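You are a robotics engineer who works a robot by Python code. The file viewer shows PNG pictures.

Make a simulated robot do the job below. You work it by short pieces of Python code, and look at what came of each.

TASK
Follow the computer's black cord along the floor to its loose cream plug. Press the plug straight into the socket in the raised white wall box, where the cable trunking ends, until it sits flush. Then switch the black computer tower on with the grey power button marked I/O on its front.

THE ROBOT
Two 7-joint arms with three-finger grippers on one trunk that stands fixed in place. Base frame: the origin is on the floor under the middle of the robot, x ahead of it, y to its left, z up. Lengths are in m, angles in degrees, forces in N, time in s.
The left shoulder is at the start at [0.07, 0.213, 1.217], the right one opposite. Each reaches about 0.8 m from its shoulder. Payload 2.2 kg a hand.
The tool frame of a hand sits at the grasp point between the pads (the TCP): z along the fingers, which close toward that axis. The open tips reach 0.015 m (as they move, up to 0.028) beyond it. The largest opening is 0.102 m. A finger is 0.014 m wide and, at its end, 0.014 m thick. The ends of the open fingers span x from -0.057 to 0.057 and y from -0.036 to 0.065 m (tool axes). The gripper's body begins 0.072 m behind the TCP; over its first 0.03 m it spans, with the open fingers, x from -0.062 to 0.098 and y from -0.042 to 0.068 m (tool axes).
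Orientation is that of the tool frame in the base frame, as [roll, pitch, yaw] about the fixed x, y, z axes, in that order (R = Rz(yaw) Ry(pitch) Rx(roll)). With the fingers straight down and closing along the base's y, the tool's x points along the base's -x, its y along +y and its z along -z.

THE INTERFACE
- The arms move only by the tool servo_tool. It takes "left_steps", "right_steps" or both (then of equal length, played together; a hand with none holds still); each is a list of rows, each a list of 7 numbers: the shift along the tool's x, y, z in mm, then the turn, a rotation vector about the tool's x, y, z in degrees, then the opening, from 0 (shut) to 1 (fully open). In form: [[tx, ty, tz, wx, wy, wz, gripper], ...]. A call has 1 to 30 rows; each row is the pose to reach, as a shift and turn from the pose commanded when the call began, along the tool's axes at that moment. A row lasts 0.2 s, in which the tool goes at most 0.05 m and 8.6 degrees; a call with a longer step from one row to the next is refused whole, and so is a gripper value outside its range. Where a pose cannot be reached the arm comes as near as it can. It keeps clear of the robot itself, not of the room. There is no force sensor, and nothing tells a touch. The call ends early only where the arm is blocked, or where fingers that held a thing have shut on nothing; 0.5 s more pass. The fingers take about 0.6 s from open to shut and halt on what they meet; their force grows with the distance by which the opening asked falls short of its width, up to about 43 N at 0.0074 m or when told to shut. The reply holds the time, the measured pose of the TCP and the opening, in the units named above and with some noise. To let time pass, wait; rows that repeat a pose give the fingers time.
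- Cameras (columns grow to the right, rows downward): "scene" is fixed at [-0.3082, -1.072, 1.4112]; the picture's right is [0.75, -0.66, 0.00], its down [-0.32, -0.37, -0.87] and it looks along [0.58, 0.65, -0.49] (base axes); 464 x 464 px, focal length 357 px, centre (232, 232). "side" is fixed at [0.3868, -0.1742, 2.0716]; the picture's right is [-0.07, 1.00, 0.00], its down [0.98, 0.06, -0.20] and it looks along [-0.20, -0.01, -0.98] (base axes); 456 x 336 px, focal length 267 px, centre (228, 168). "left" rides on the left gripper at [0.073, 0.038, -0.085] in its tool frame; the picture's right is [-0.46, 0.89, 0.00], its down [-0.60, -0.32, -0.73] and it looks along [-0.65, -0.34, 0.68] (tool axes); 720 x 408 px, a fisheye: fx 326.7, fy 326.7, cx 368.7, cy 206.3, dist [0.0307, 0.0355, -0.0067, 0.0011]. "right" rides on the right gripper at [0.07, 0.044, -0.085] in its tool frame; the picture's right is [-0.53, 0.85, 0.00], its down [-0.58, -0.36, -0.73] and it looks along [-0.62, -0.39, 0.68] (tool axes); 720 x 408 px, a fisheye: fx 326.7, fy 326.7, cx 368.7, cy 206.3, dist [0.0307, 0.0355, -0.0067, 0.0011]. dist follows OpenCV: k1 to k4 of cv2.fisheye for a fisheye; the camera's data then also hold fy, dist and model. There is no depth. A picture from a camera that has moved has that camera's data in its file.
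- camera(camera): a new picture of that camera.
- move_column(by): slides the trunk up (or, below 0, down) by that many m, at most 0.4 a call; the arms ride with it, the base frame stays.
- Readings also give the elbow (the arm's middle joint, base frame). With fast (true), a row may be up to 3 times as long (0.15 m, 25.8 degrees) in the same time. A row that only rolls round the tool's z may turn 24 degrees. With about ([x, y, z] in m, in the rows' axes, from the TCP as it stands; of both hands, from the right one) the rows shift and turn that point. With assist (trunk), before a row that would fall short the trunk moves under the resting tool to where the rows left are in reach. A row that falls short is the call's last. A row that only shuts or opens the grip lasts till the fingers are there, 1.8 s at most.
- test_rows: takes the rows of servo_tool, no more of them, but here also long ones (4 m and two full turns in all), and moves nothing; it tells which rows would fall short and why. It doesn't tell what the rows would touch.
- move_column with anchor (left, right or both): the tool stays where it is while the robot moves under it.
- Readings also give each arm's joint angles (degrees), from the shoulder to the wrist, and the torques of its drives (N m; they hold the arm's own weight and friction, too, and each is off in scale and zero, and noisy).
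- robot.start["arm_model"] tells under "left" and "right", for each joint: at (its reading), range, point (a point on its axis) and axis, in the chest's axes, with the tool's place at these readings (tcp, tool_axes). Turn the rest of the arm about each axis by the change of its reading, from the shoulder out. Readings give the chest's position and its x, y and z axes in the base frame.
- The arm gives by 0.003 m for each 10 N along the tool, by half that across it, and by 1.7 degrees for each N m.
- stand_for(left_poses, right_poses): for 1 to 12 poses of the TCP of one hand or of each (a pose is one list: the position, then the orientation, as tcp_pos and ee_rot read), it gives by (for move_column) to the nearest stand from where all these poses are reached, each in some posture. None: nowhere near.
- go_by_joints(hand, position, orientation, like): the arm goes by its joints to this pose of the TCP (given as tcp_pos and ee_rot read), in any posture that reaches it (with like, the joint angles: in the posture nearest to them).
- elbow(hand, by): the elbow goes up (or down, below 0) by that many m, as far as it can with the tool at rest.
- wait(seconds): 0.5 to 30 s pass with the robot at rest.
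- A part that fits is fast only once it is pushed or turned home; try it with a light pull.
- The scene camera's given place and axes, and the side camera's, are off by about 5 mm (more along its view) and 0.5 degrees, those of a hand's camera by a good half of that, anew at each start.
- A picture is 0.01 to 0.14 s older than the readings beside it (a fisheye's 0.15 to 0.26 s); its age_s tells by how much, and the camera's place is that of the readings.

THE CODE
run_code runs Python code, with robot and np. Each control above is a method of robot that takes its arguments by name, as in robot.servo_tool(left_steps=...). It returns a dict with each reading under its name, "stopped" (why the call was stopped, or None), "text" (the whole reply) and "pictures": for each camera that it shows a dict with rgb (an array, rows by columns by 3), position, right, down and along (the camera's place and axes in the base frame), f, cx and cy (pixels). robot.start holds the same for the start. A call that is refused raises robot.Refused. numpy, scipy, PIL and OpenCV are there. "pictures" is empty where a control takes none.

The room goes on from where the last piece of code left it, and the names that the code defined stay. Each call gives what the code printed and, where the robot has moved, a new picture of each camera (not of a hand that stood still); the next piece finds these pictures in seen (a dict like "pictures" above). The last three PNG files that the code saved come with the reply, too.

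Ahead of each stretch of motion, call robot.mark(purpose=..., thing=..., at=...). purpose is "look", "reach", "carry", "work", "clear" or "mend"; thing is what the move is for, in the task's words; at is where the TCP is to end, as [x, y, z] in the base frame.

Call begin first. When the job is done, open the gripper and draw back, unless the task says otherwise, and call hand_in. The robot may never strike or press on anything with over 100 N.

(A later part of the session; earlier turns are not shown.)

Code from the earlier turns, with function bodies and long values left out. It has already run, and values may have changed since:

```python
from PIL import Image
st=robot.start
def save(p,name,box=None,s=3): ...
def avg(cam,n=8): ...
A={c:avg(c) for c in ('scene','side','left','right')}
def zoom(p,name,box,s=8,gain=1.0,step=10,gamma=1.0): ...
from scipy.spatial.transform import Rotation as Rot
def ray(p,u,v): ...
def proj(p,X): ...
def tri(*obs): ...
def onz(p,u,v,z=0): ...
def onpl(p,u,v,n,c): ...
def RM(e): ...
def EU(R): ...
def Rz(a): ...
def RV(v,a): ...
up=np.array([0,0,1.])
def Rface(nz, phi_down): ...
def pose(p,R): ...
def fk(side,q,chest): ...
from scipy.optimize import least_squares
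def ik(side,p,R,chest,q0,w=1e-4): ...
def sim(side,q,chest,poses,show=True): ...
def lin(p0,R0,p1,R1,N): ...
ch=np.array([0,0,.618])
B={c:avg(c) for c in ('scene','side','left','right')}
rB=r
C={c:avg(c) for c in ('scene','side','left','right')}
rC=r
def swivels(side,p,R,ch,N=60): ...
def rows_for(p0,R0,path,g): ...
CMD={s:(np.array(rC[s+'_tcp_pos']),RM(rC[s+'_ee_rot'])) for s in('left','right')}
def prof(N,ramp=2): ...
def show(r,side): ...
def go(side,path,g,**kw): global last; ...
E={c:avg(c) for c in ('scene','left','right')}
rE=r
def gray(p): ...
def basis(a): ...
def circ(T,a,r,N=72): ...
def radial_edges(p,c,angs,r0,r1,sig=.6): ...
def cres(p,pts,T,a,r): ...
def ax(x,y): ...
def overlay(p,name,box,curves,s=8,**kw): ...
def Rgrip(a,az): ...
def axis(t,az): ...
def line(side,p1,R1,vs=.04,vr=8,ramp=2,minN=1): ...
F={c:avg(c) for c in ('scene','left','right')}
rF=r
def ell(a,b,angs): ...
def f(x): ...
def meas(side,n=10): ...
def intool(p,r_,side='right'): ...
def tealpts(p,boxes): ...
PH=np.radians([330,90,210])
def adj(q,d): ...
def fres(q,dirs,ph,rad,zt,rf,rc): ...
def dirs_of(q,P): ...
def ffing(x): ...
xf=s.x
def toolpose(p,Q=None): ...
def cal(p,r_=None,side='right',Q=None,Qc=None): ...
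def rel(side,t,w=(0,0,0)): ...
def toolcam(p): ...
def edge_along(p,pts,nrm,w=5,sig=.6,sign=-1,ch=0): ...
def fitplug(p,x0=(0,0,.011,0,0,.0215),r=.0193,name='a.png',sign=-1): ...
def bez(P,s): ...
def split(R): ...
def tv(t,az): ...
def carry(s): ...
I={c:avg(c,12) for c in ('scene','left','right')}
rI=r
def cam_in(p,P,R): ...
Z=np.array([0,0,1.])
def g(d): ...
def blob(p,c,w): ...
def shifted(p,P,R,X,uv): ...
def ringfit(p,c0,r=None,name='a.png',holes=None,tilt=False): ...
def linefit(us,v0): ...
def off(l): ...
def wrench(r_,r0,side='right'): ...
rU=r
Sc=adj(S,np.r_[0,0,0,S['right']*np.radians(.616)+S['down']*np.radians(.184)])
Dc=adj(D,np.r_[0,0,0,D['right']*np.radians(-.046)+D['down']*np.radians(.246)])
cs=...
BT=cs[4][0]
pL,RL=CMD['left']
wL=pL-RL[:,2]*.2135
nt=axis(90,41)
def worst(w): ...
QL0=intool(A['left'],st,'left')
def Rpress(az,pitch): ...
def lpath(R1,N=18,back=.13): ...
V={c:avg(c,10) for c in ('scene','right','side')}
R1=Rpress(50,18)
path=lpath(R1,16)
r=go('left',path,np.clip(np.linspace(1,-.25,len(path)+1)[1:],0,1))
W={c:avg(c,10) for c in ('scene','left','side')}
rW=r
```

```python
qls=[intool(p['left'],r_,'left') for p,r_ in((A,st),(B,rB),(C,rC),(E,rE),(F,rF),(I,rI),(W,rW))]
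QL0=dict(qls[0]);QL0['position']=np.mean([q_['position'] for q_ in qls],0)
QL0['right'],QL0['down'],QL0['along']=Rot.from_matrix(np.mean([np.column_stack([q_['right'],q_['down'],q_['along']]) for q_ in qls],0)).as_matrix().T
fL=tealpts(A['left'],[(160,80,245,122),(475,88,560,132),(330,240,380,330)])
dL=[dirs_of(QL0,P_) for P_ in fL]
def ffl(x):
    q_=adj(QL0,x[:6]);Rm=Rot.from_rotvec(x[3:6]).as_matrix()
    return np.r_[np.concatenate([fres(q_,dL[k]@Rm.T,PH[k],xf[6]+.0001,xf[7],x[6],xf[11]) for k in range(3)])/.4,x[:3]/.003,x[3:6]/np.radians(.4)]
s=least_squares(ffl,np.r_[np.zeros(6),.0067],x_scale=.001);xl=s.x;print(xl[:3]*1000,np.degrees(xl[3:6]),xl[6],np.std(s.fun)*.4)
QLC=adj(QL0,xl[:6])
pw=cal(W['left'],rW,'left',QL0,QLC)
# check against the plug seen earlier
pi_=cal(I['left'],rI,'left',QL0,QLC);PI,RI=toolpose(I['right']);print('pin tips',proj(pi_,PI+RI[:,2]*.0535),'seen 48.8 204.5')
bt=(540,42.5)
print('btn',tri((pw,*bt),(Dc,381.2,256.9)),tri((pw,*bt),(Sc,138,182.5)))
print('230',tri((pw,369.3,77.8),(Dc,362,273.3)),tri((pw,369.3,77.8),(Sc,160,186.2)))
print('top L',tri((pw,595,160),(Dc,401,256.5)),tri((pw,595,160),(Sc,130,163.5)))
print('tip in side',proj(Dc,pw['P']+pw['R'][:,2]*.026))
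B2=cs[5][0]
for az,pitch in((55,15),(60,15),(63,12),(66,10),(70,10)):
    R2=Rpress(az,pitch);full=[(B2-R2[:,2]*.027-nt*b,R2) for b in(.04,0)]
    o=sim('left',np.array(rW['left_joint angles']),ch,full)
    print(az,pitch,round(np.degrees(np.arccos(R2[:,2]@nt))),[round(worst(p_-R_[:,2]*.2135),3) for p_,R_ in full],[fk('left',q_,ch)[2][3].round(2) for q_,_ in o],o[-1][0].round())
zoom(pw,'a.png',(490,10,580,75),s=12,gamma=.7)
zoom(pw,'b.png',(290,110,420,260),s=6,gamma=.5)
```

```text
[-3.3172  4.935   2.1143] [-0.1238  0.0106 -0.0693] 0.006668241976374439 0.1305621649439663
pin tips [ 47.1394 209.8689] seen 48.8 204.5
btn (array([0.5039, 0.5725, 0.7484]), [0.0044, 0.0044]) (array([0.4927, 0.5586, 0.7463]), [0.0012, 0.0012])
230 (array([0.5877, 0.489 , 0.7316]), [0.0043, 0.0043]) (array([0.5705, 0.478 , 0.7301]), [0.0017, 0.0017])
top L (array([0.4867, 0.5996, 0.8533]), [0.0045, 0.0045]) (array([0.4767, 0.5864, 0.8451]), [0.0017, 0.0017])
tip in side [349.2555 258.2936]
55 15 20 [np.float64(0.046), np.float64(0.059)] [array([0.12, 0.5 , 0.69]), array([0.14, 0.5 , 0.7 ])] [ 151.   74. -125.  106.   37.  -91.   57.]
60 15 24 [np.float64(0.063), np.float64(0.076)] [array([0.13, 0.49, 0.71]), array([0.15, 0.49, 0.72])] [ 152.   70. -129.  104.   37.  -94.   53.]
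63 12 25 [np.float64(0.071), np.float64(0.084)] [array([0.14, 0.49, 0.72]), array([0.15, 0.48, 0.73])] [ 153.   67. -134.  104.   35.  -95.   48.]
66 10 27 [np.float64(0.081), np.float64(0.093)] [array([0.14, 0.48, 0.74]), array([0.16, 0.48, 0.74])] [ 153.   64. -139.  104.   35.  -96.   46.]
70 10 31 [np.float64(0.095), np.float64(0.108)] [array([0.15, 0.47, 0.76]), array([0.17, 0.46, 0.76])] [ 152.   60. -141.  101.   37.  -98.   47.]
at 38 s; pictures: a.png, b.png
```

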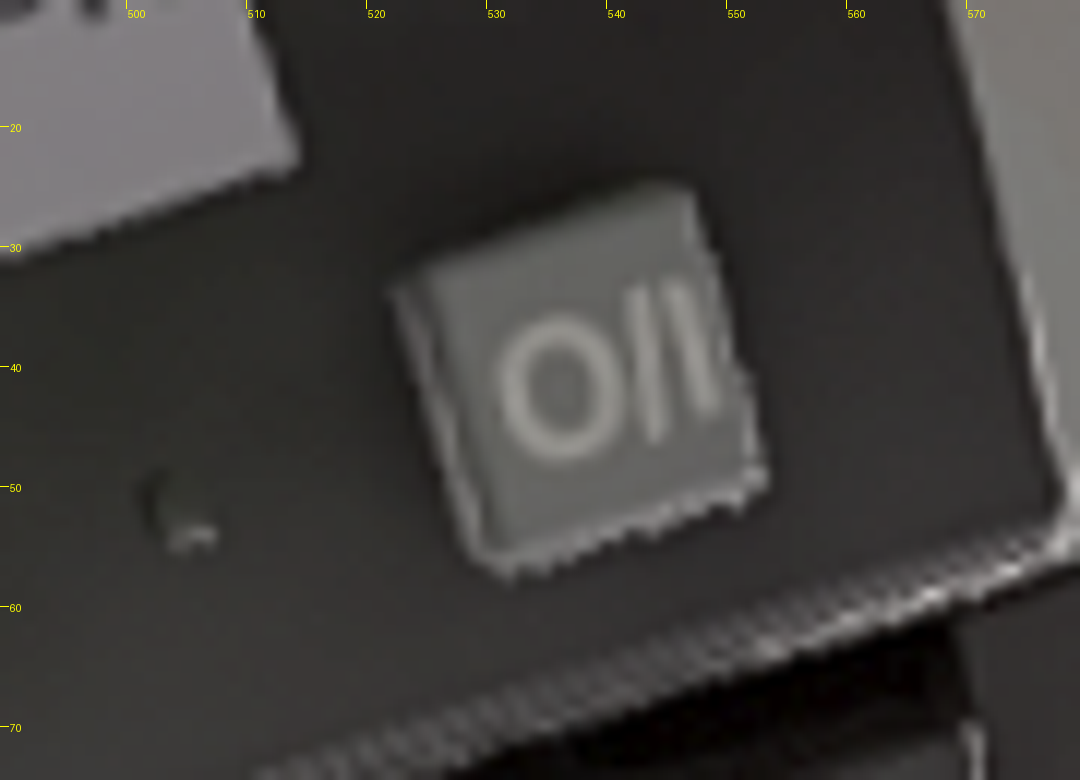

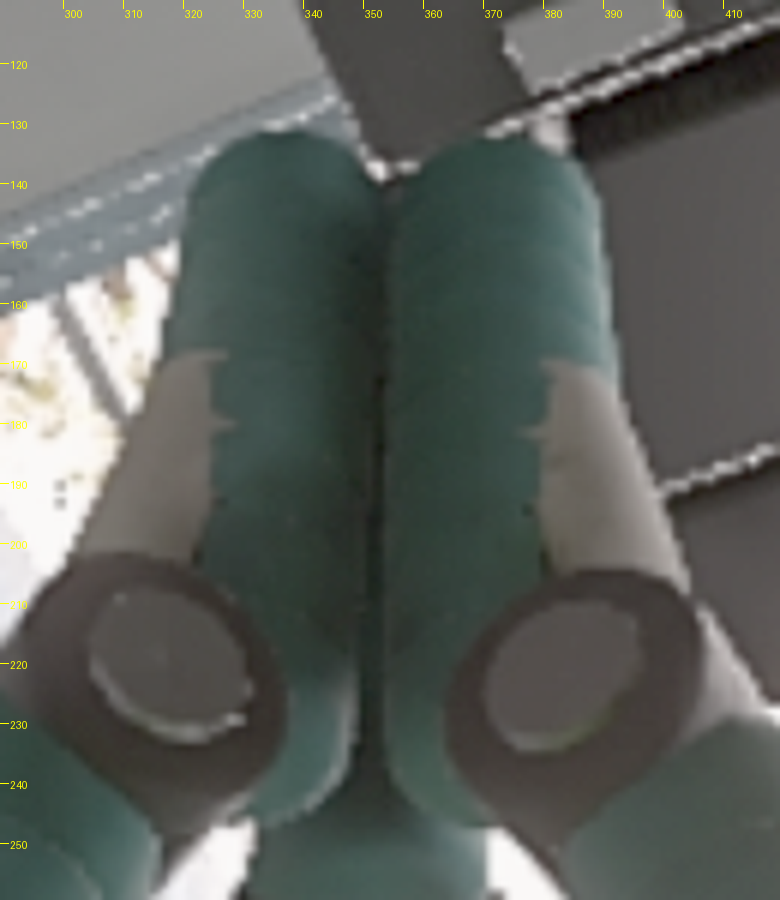

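```python
B2=np.array([.500,.567,.7475])
fC=tealpts(W['left'],[(312,125,345,165),(362,125,395,165)]) if False else None
qW=dict(QLC);qW['rgb']=W['left']['rgb']
pts0=np.array([(318.8,165),(319.8,155),(320.6,145),(323.5,137.5),(329,132.7),(336,131),(343,132.3),(349,136)])
pts1=np.array([(357,137),(363,133.3),(371,132),(379,133.7),(385.5,138),(389,145),(390.3,156),(391.5,166)])
d0,d1=dirs_of(QLC,pts0),dirs_of(QLC,pts1)
s=least_squares(lambda x:np.r_[fres(QLC,d0,PH[0],x[0],x[1],.0068,xf[11]),fres(QLC,d1,PH[1],x[0],x[1],.0068,xf[11])],[.0078,.025],x_scale=.001);print(s.x,s.fun.round(2))
radc,ztc=s.x
def lead(R2):
    e=np.array([np.cos(PH[2]),np.sin(PH[2]),0]);return e*(radc+.007-.0035)+Z*(ztc-.0035)+R2.T@nt*.0035
for az,pitch in((70,10),(73,10),(73,14),(76,10)):
    R2=Rpress(az,pitch);pc_=B2-R2@lead(R2)
    full=line('left',pc_-R2[:,2]*.06,R2,vs=.03,vr=7)+[(pc_-R2[:,2]*.02-nt*.005,R2),(pc_-nt*.008,R2),(pc_+nt*.008,R2)]
    o=sim('left',np.array(rW['left_joint angles']),ch,full)
    print(az,pitch,round(np.degrees(np.arccos(R2[:,2]@nt))),np.array([worst(p_-R_[:,2]*.2135) for p_,R_ in full]).round(3),o[-1][0].round(),np.array([(B2-p_-R_@lead(R_))@nt for p_,R_ in full]).round(3),robot.test_rows(left_steps=rows_for(*CMD['left'],full,0))['text'])
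```

```text
[0.0078 0.0266] [-0.37 -0.1   0.28  0.25  0.21  0.01 -0.28 -0.49  0.71  0.33 -0.05 -0.22 -0.11 -0.02  0.11  0.25]
70 10 31 [0.134 0.131 0.129 0.126 0.122 0.118 0.113 0.11  0.099 0.095 0.1  ] [ 154.   61. -140.  103.   37. -100.   45.] [ 0.072  0.069  0.066  0.063  0.06   0.056  0.053  0.052  0.022  0.008 -0.008] every row is in reach
73 10 33 [0.135 0.134 0.134 0.133 0.131 0.129 0.126 0.124 0.111 0.106 0.111] [ 153.   58. -141.  101.   39. -102.   46.] [ 0.072  0.069  0.065  0.062  0.058  0.055  0.052  0.05   0.022  0.008 -0.008] every row is in reach
73 14 35 [0.134 0.133 0.132 0.131 0.129 0.127 0.126 0.113 0.108 0.114] [ 152.   59. -138.   98.   42. -102.   49.] [ 0.072  0.068  0.064  0.059  0.055  0.051  0.049  0.021  0.008 -0.008] every row is in reach
76 10 36 [0.135 0.137 0.138 0.14  0.14  0.141 0.14  0.139 0.138 0.123 0.117 0.122] [ 151.   56. -142.   98.   40. -103.   46.] [ 0.072  0.069  0.066  0.063  0.059  0.056  0.053  0.05   0.048  0.021  0.008 -0.008] every row is in reach
at 38 s; pictures: scene, side
```

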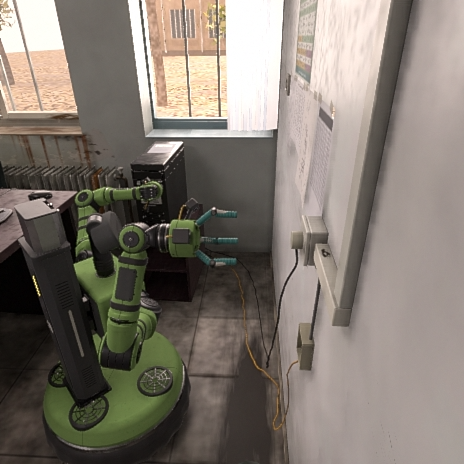

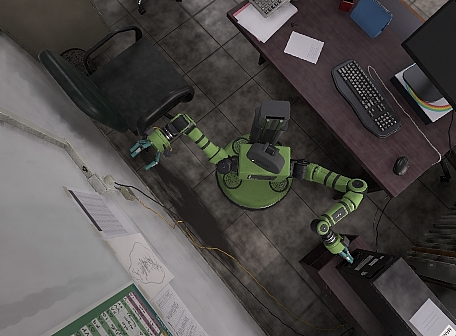

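```python
R2=Rpress(73,12);pc_=B2-R2@lead(R2)
robot.mark(purpose='reach',thing='grey power button marked I/O',at=[float(v) for v in pc_-R2[:,2]*.06])
r=go('left',line('left',pc_-R2[:,2]*.06,R2,vs=.03,vr=7.5),0)
X={c:avg(c,10) for c in ('scene','left','side')};rX=r
zoom(X['left'],'a.png',(280,50,440,170),s=7,gamma=.7)
zoom(X['side'],'b.png',(300,160,420,290),s=8,gamma=.7)
```

```text
t 40.1 stopped None {'tcp_pos': [0.4626, 0.4903, 0.7597], 'ee_rot': [108.1, 47.2, 176.2], 'width': 0.0002, 'joint angles': [151.8, 56.6, -131.9, 108.4, 43.9, -113.7, 49.8], 'joint torques': [9.32, -7.16, 6.5, -2.16, -1.57, -0.05, -0.04], 'elbow': [0.1758, 0.4517, 0.7709], "joints allow a turn about the tool's z of": [220.0, -120.0]} [0.0001, -0.0003, 0.6171]
 err mm [-0.5669  0.8992 -1.5983] deg [-0.2476 -0.1717 -0.2352]
at 40 s; pictures: scene, left, side, a.png, b.png
```

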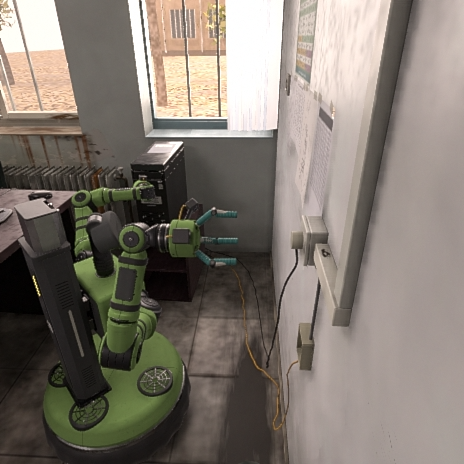

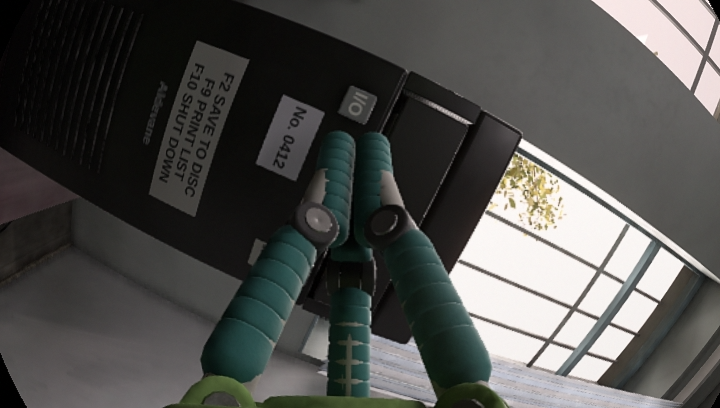

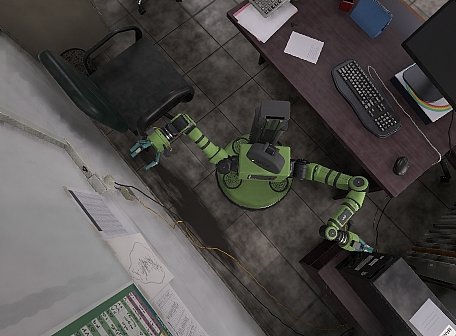

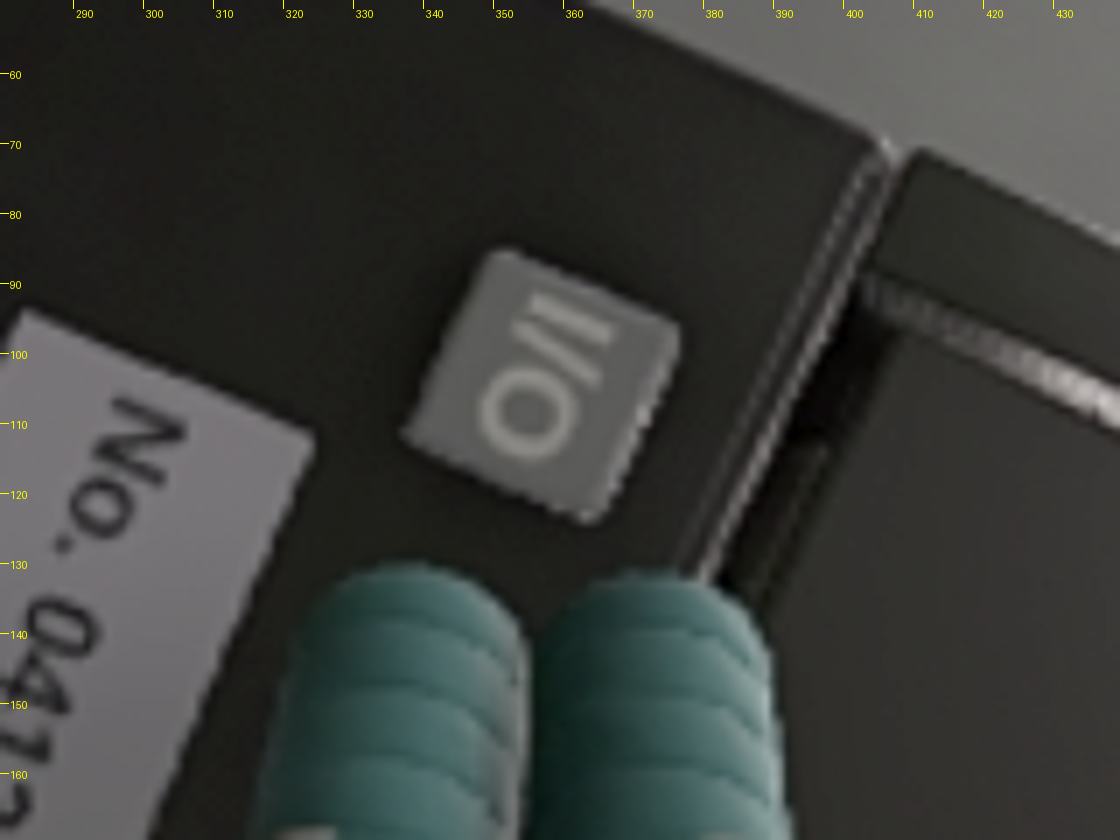

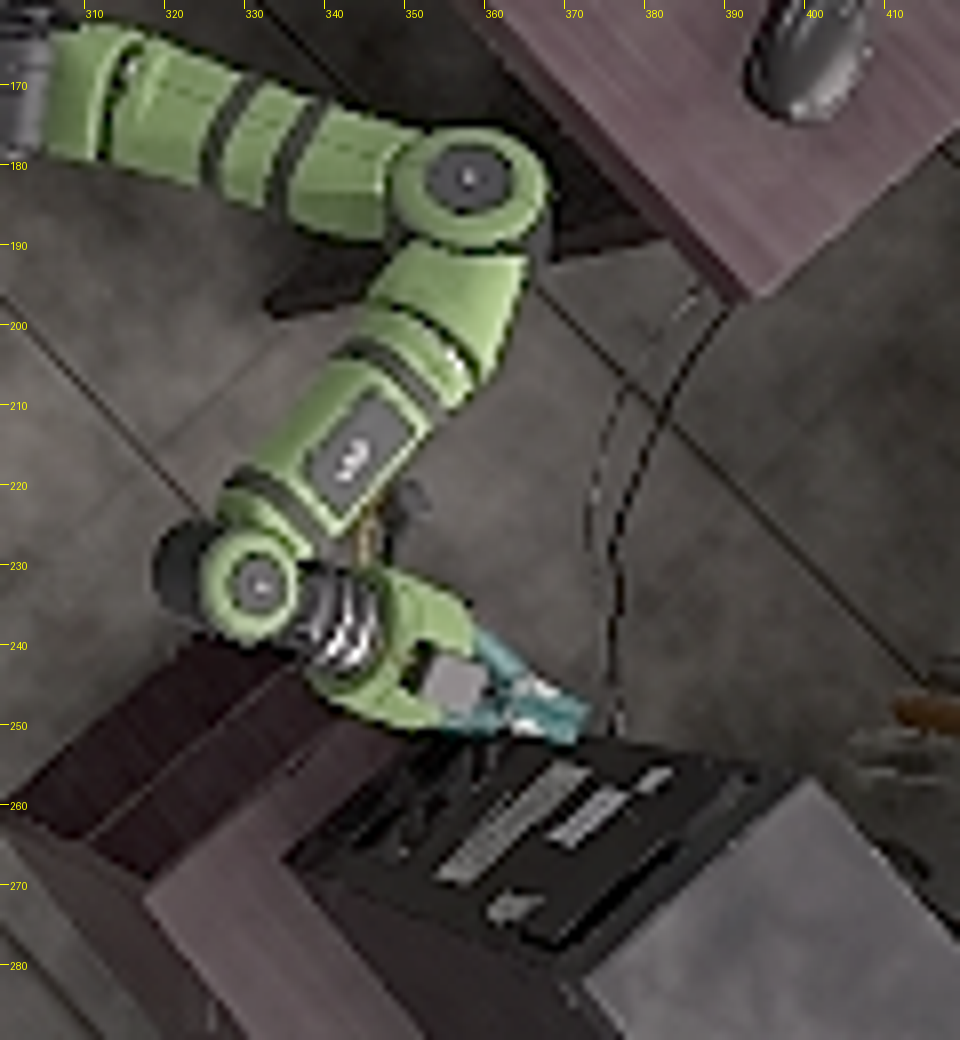

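```python
px=cal(X['left'],rX,'left',QL0,QLC)
for nm,a_,b_ in(('O',(536.2,41.6),(355.2,108.3)),('I',(547.1,38.5),(361.3,95.3)),('lab1',(514.3,23),(324.6,112)),('lab2',(450.5,44.5),(296,180)),('top',(595,160),(523,135))):
    Xp,e=tri((pw,*a_),(px,*b_));print(nm,Xp,e,round(Xp@nt,4))
dface=tri((pw,536.2,41.6),(px,355.2,108.3))[0]@nt
cor=np.array([onpl(px,*uv,nt,dface) for uv in((350,84),(377.5,96),(364.5,124.8),(336.8,111.8))]);print(cor,np.linalg.norm(cor-np.roll(cor,1,0),axis=1))
B3=cor.mean(0);print(B3,'cmd-meas',CMD['left'][0]-px['P'])
zoom(X['left'],'a.png',(240,80,380,200),s=7,gamma=.7)
```

```text
O [0.4977 0.5629 0.7455] [0.0007, 0.0007] 0.7449
I [0.4919 0.5687 0.7456] [0.0008, 0.0008] 0.7443
lab1 [0.5072 0.5593 0.7299] [0.001, 0.001] 0.7497
lab2 [0.5388 0.5273 0.7297] [0.0014, 0.0014] 0.7525
top [0.4787 0.5876 0.8457] [0.0007, 0.0007] 0.7468
[[0.4898 0.5719 0.7364]
 [0.4898 0.5719 0.7535]
 [0.5018 0.5582 0.7535]
 [0.5014 0.5586 0.736 ]] [0.0177 0.0171 0.0182 0.0175]
[0.4957 0.5651 0.7448] cmd-meas [ 0.0014 -0.0003  0.0016]
at 40 s; pictures: a.png
```

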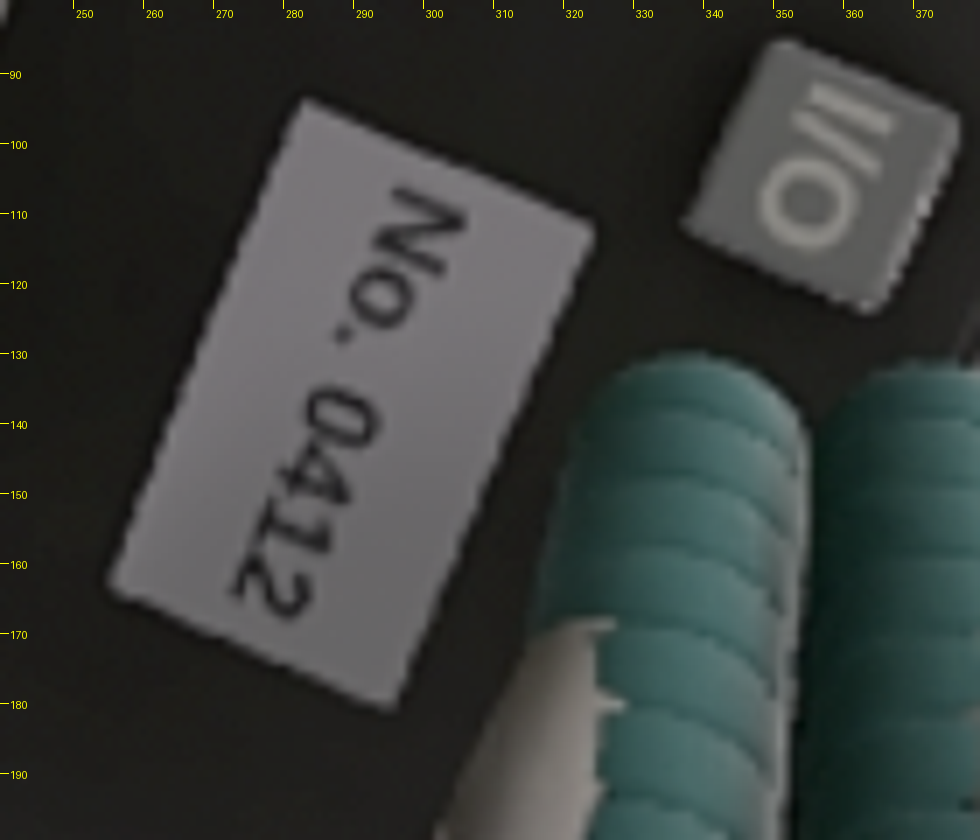

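```python
nt=axis(90,44)
pc_=B3-R2@lead(R2)+np.array([.0007,-.0004,.0015]);z2=R2[:,2];pX=CMD['left'][0]
path=[(bez([pX,pc_-nt*.02-z2*.004,pc_-nt*.006],s),R2) for s in(.15,.42,.72,1)]+[(pc_+nt*d,R2) for d in(-.001,.003,.006,.008)]
Rb=Rpress(67,14);pb=B3-Rb@lead(Rb)-nt*.065+np.cross(nt,up)*.07
rvb=Rot.from_matrix(Rb@R2.T).as_rotvec()
back=[(pc_-nt*.002,R2)]+[(bez([pc_-nt*.002,pc_-nt*.025-z2*.005,pb],s),Rot.from_rotvec(rvb*s*s).as_matrix()@R2) for s in(.22,.48,.72,.9,1)]
LED=onpl(pw,504.5,52,nt,B3@nt+.003)
print('LED px',proj(QLC,Rb.T@(LED-pb)),np.array([worst(p_-R_[:,2]*.2135) for p_,R_ in path+back]).round(3))
t_=robot.test_rows(left_steps=rows_for(*CMD['left'],path+back,0))['text'];print(t_)
if t_.startswith('every'):
    robot.mark(purpose='work',thing='grey power button marked I/O',at=[float(v) for v in pc_+nt*.004])
    rY=go('left',path,0)
    Y={c:robot.camera(camera=c)['pictures'][c] for c in('left','side')}
    robot.mark(purpose='clear',thing='grey power button marked I/O',at=[float(v) for v in pb])
    if rY['stopped']: CMD['left']=(np.array(rY['left_tcp_pos']),RM(rY['left_ee_rot']))
    rZ=go('left',back,0)
    ZZ={c:avg(c,6) for c in('left','side','scene')}
    wrench(rY,rX,'left')
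    zoom(Y['left'],'a.png',(200,50,520,280),s=3,gamma=.7,step=20)
    zoom(ZZ['left'],'b.png',(280,20,480,170),s=6,gamma=.7)
```

```text
LED px [399.9127  90.8971] [0.119 0.11  0.106 0.106 0.107 0.108 0.109 0.11  0.107 0.106 0.111 0.12  0.13  0.138]
every row is in reach
t 42.0 stopped None {'tcp_pos': [0.4811, 0.5475, 0.7458], 'ee_rot': [107.8, 47.1, 176.4], 'width': 0.0002, 'joint angles': [144.7, 63.0, -127.3, 101.3, 34.4, -106.6, 42.9], 'joint torques': [9.02, -9.17, 8.23, -2.07, -1.84, 1.1, -0.09], 'elbow': [0.1743, 0.474, 0.7372], "joints allow a turn about the tool's z of": [220.0, -140.0]} [-0.0001, -0.0004, 0.6172]
 err mm [-1.5217 -1.1786 -1.8512] deg [-0.0371 -0.0855  0.1846]
t 43.8 stopped None {'tcp_pos': [0.4765, 0.4505, 0.7431], 'ee_rot': [116.6, 56.9, 179.8], 'width': 0.0002, 'joint angles': [144.2, 55.9, -122.5, 111.4, 45.0, -115.3, 62.1], 'joint torques': [8.6, -6.16, 6.97, -2.4, -1.43, 0.09, -0.11], 'elbow': [0.1946, 0.4491, 0.7608], "joints allow a turn about the tool's z of": [240.0, -110.0]} [-0.0009, -0.0002, 0.6175]
 err mm [-0.2868  1.3462 -1.9042] deg [-0.1725 -0.0135  0.062 ]
wrench on world (tool axes) [-8.33 -2.23  0.04  0.03  1.03  0.04] res [ 0.99 -0.34 -0.5  -0.    0.01  0.01  0.01] | force only [-4.3 -2.1 -0.4] [ 0.57  0.1  -0.92  0.61 -0.06  0.    0.05]  fk-tcp [ 0.3 -1.  -0.5]
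at 44 s; pictures: scene, left, side, a.png, b.png
```

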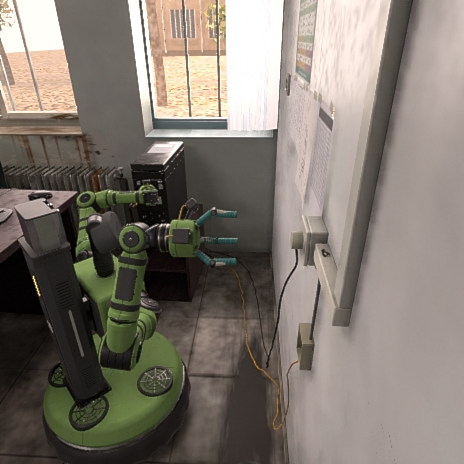

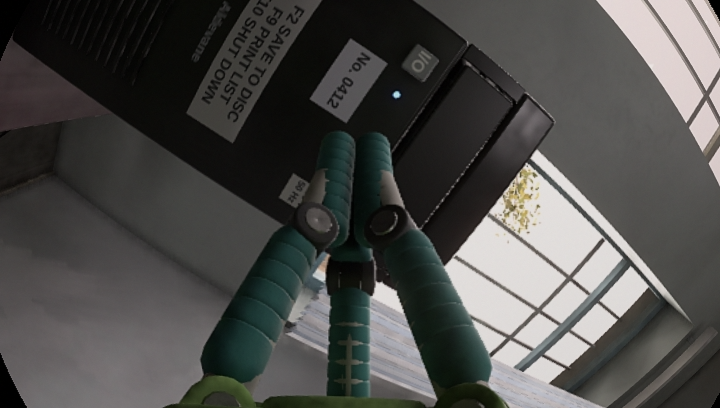

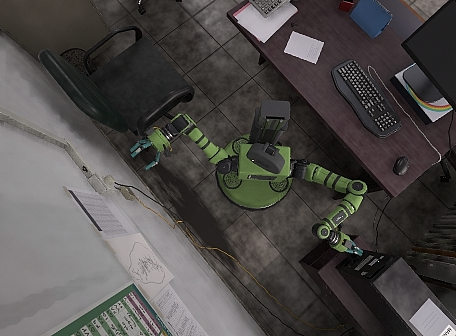

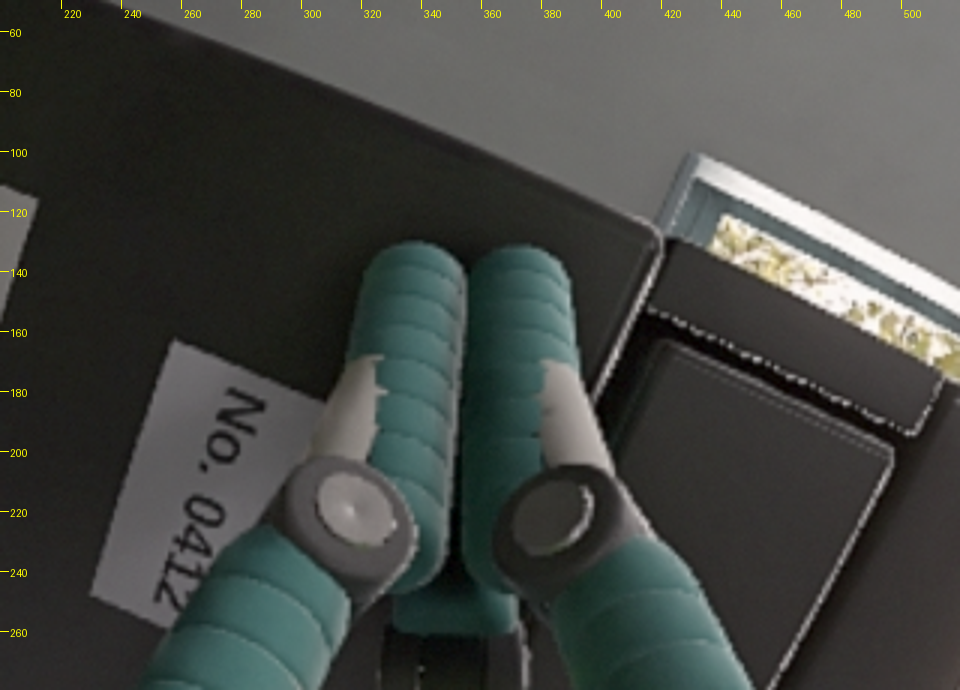

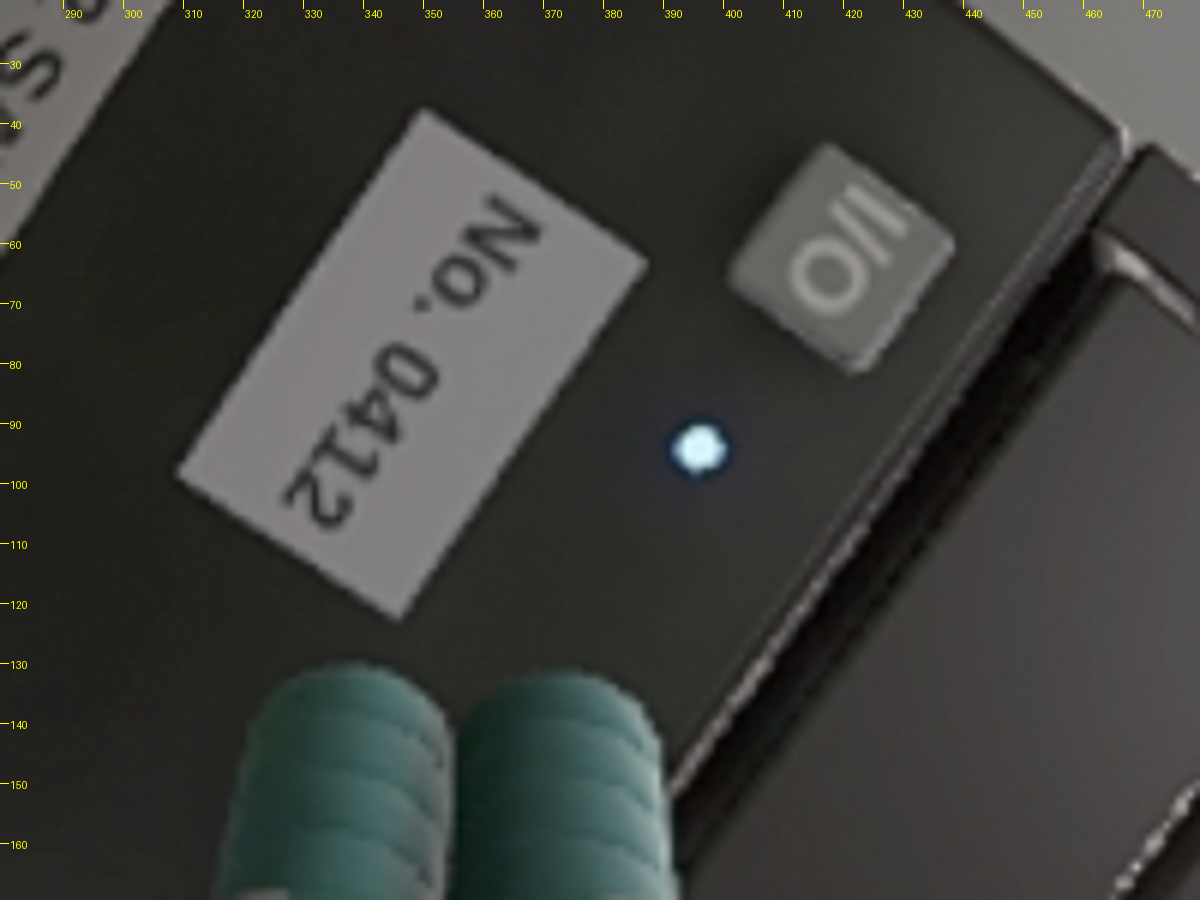

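```python
pb_,Rb_=CMD['left'];ze=axis(112,55);v=np.cross(Rb_[:,2],ze)
Re=Rot.from_rotvec(v/np.linalg.norm(v)*np.arcsin(np.linalg.norm(v))).as_matrix()@Rb_
pe_=np.array([.375,.235,.82])+ze*.2135
path=line('left',pe_,Re,vs=.016)
print(worst(pe_-ze*.2135),(B3-pe_)@nt)
t_=robot.test_rows(left_steps=rows_for(pb_,Rb_,path,0))['text'];print(t_)
if t_.startswith('every'):
    robot.mark(purpose='clear',thing='computer tower',at=[float(v) for v in pe_])
    r=go('left',path,np.linspace(0,1,len(path)+1)[1:])
    EN={c:avg(c,8) for c in('left','side','scene','right')}
    zoom(EN['scene'],'a.png',(265,215,325,265),s=14)
    zoom(EN['right'],'b.png',(270,0,470,120),s=5)
    Image.fromarray(np.vstack([A['side']['rgb'],EN['side']['rgb']])).resize((912,1344)).save('c.png')
```

```text
0.13980448047073513 0.1218484039354334
every row is in reach
t 45.2 stopped None {'tcp_pos': [0.4884, 0.3986, 0.7395], 'ee_rot': [132.0, 56.1, -178.4], 'width': 0.0996, 'joint angles': [142.6, 54.9, -113.9, 113.5, 54.8, -111.0, 63.1], 'joint torques': [9.09, -5.58, 7.17, -2.19, -1.35, 0.22, -0.01], 'elbow': [0.1973, 0.4434, 0.7649], "joints allow a turn about the tool's z of": [240.0, -110.0]} [-0.0009, -0.0003, 0.6175]
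 err mm [-0.1416  1.4458 -0.5215] deg [ 0.0421 -0.0907 -0.1523]
at 45 s; pictures: scene, left, side, a.png, b.png, c.png
```

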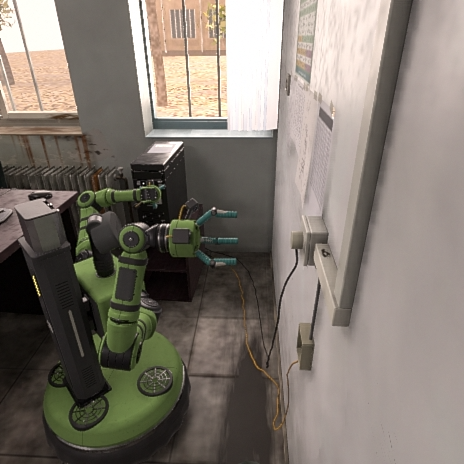

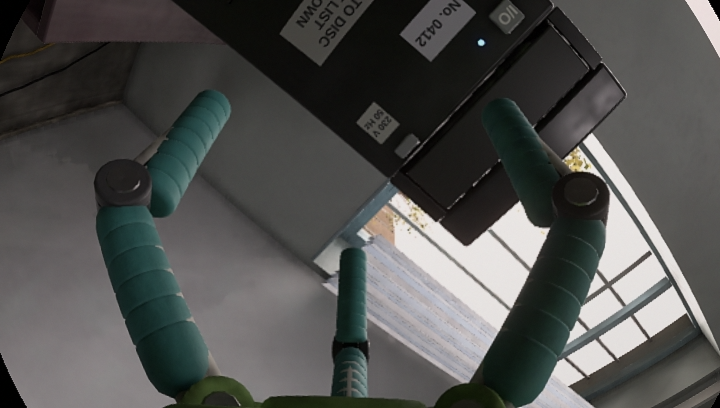

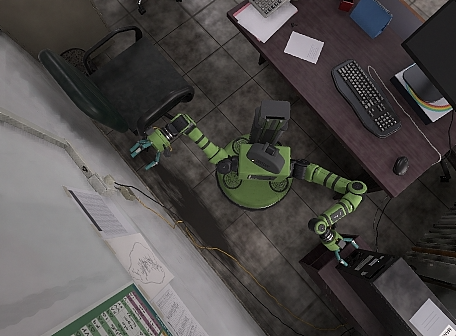

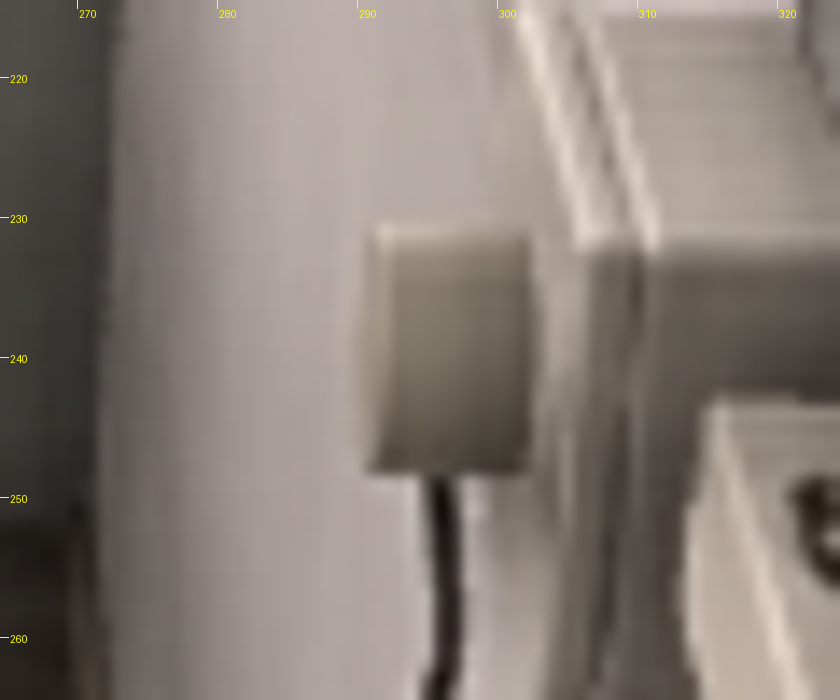

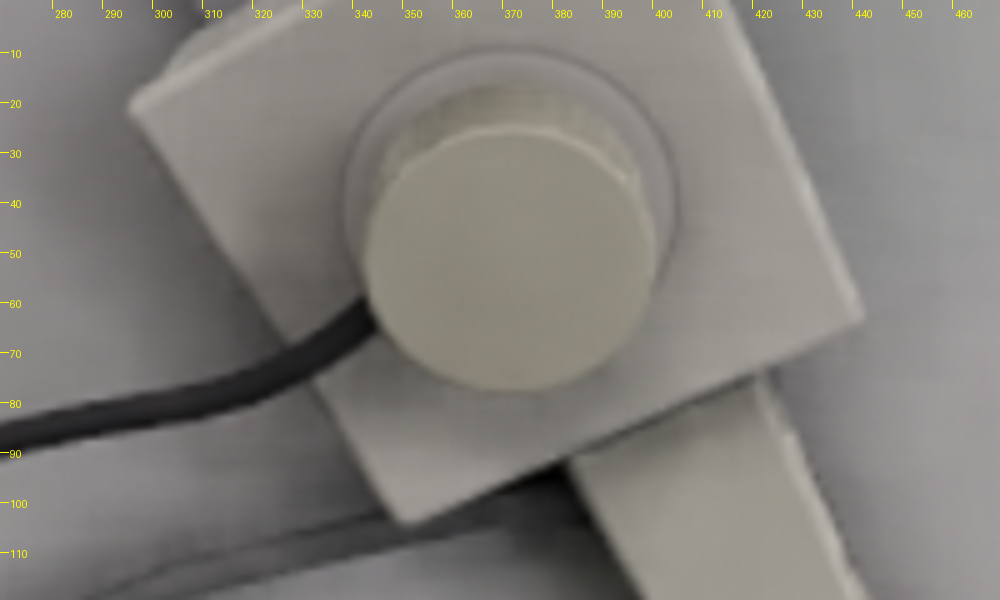

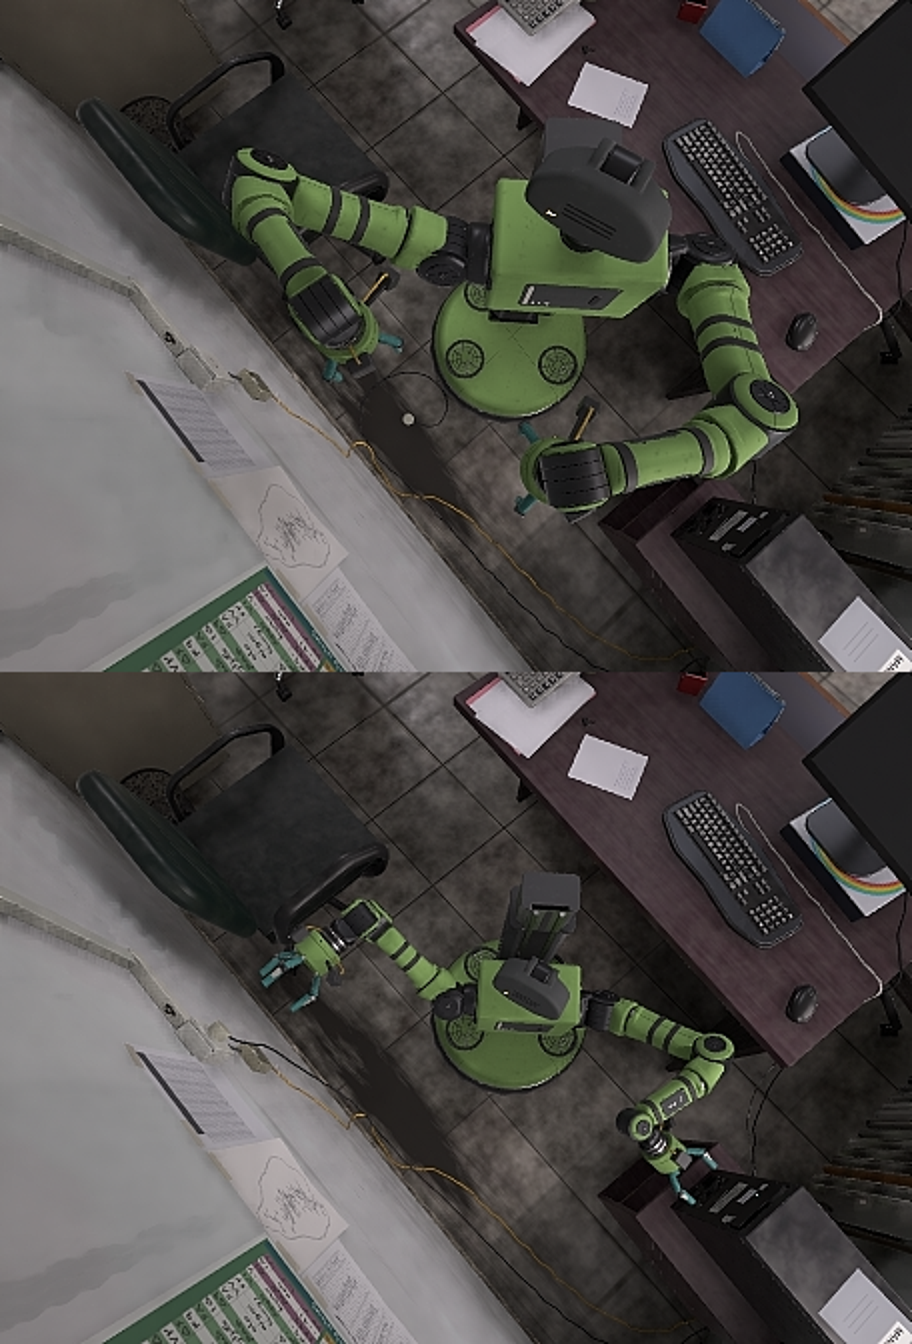

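Request:
hand_in()

```text
Handed in.
```

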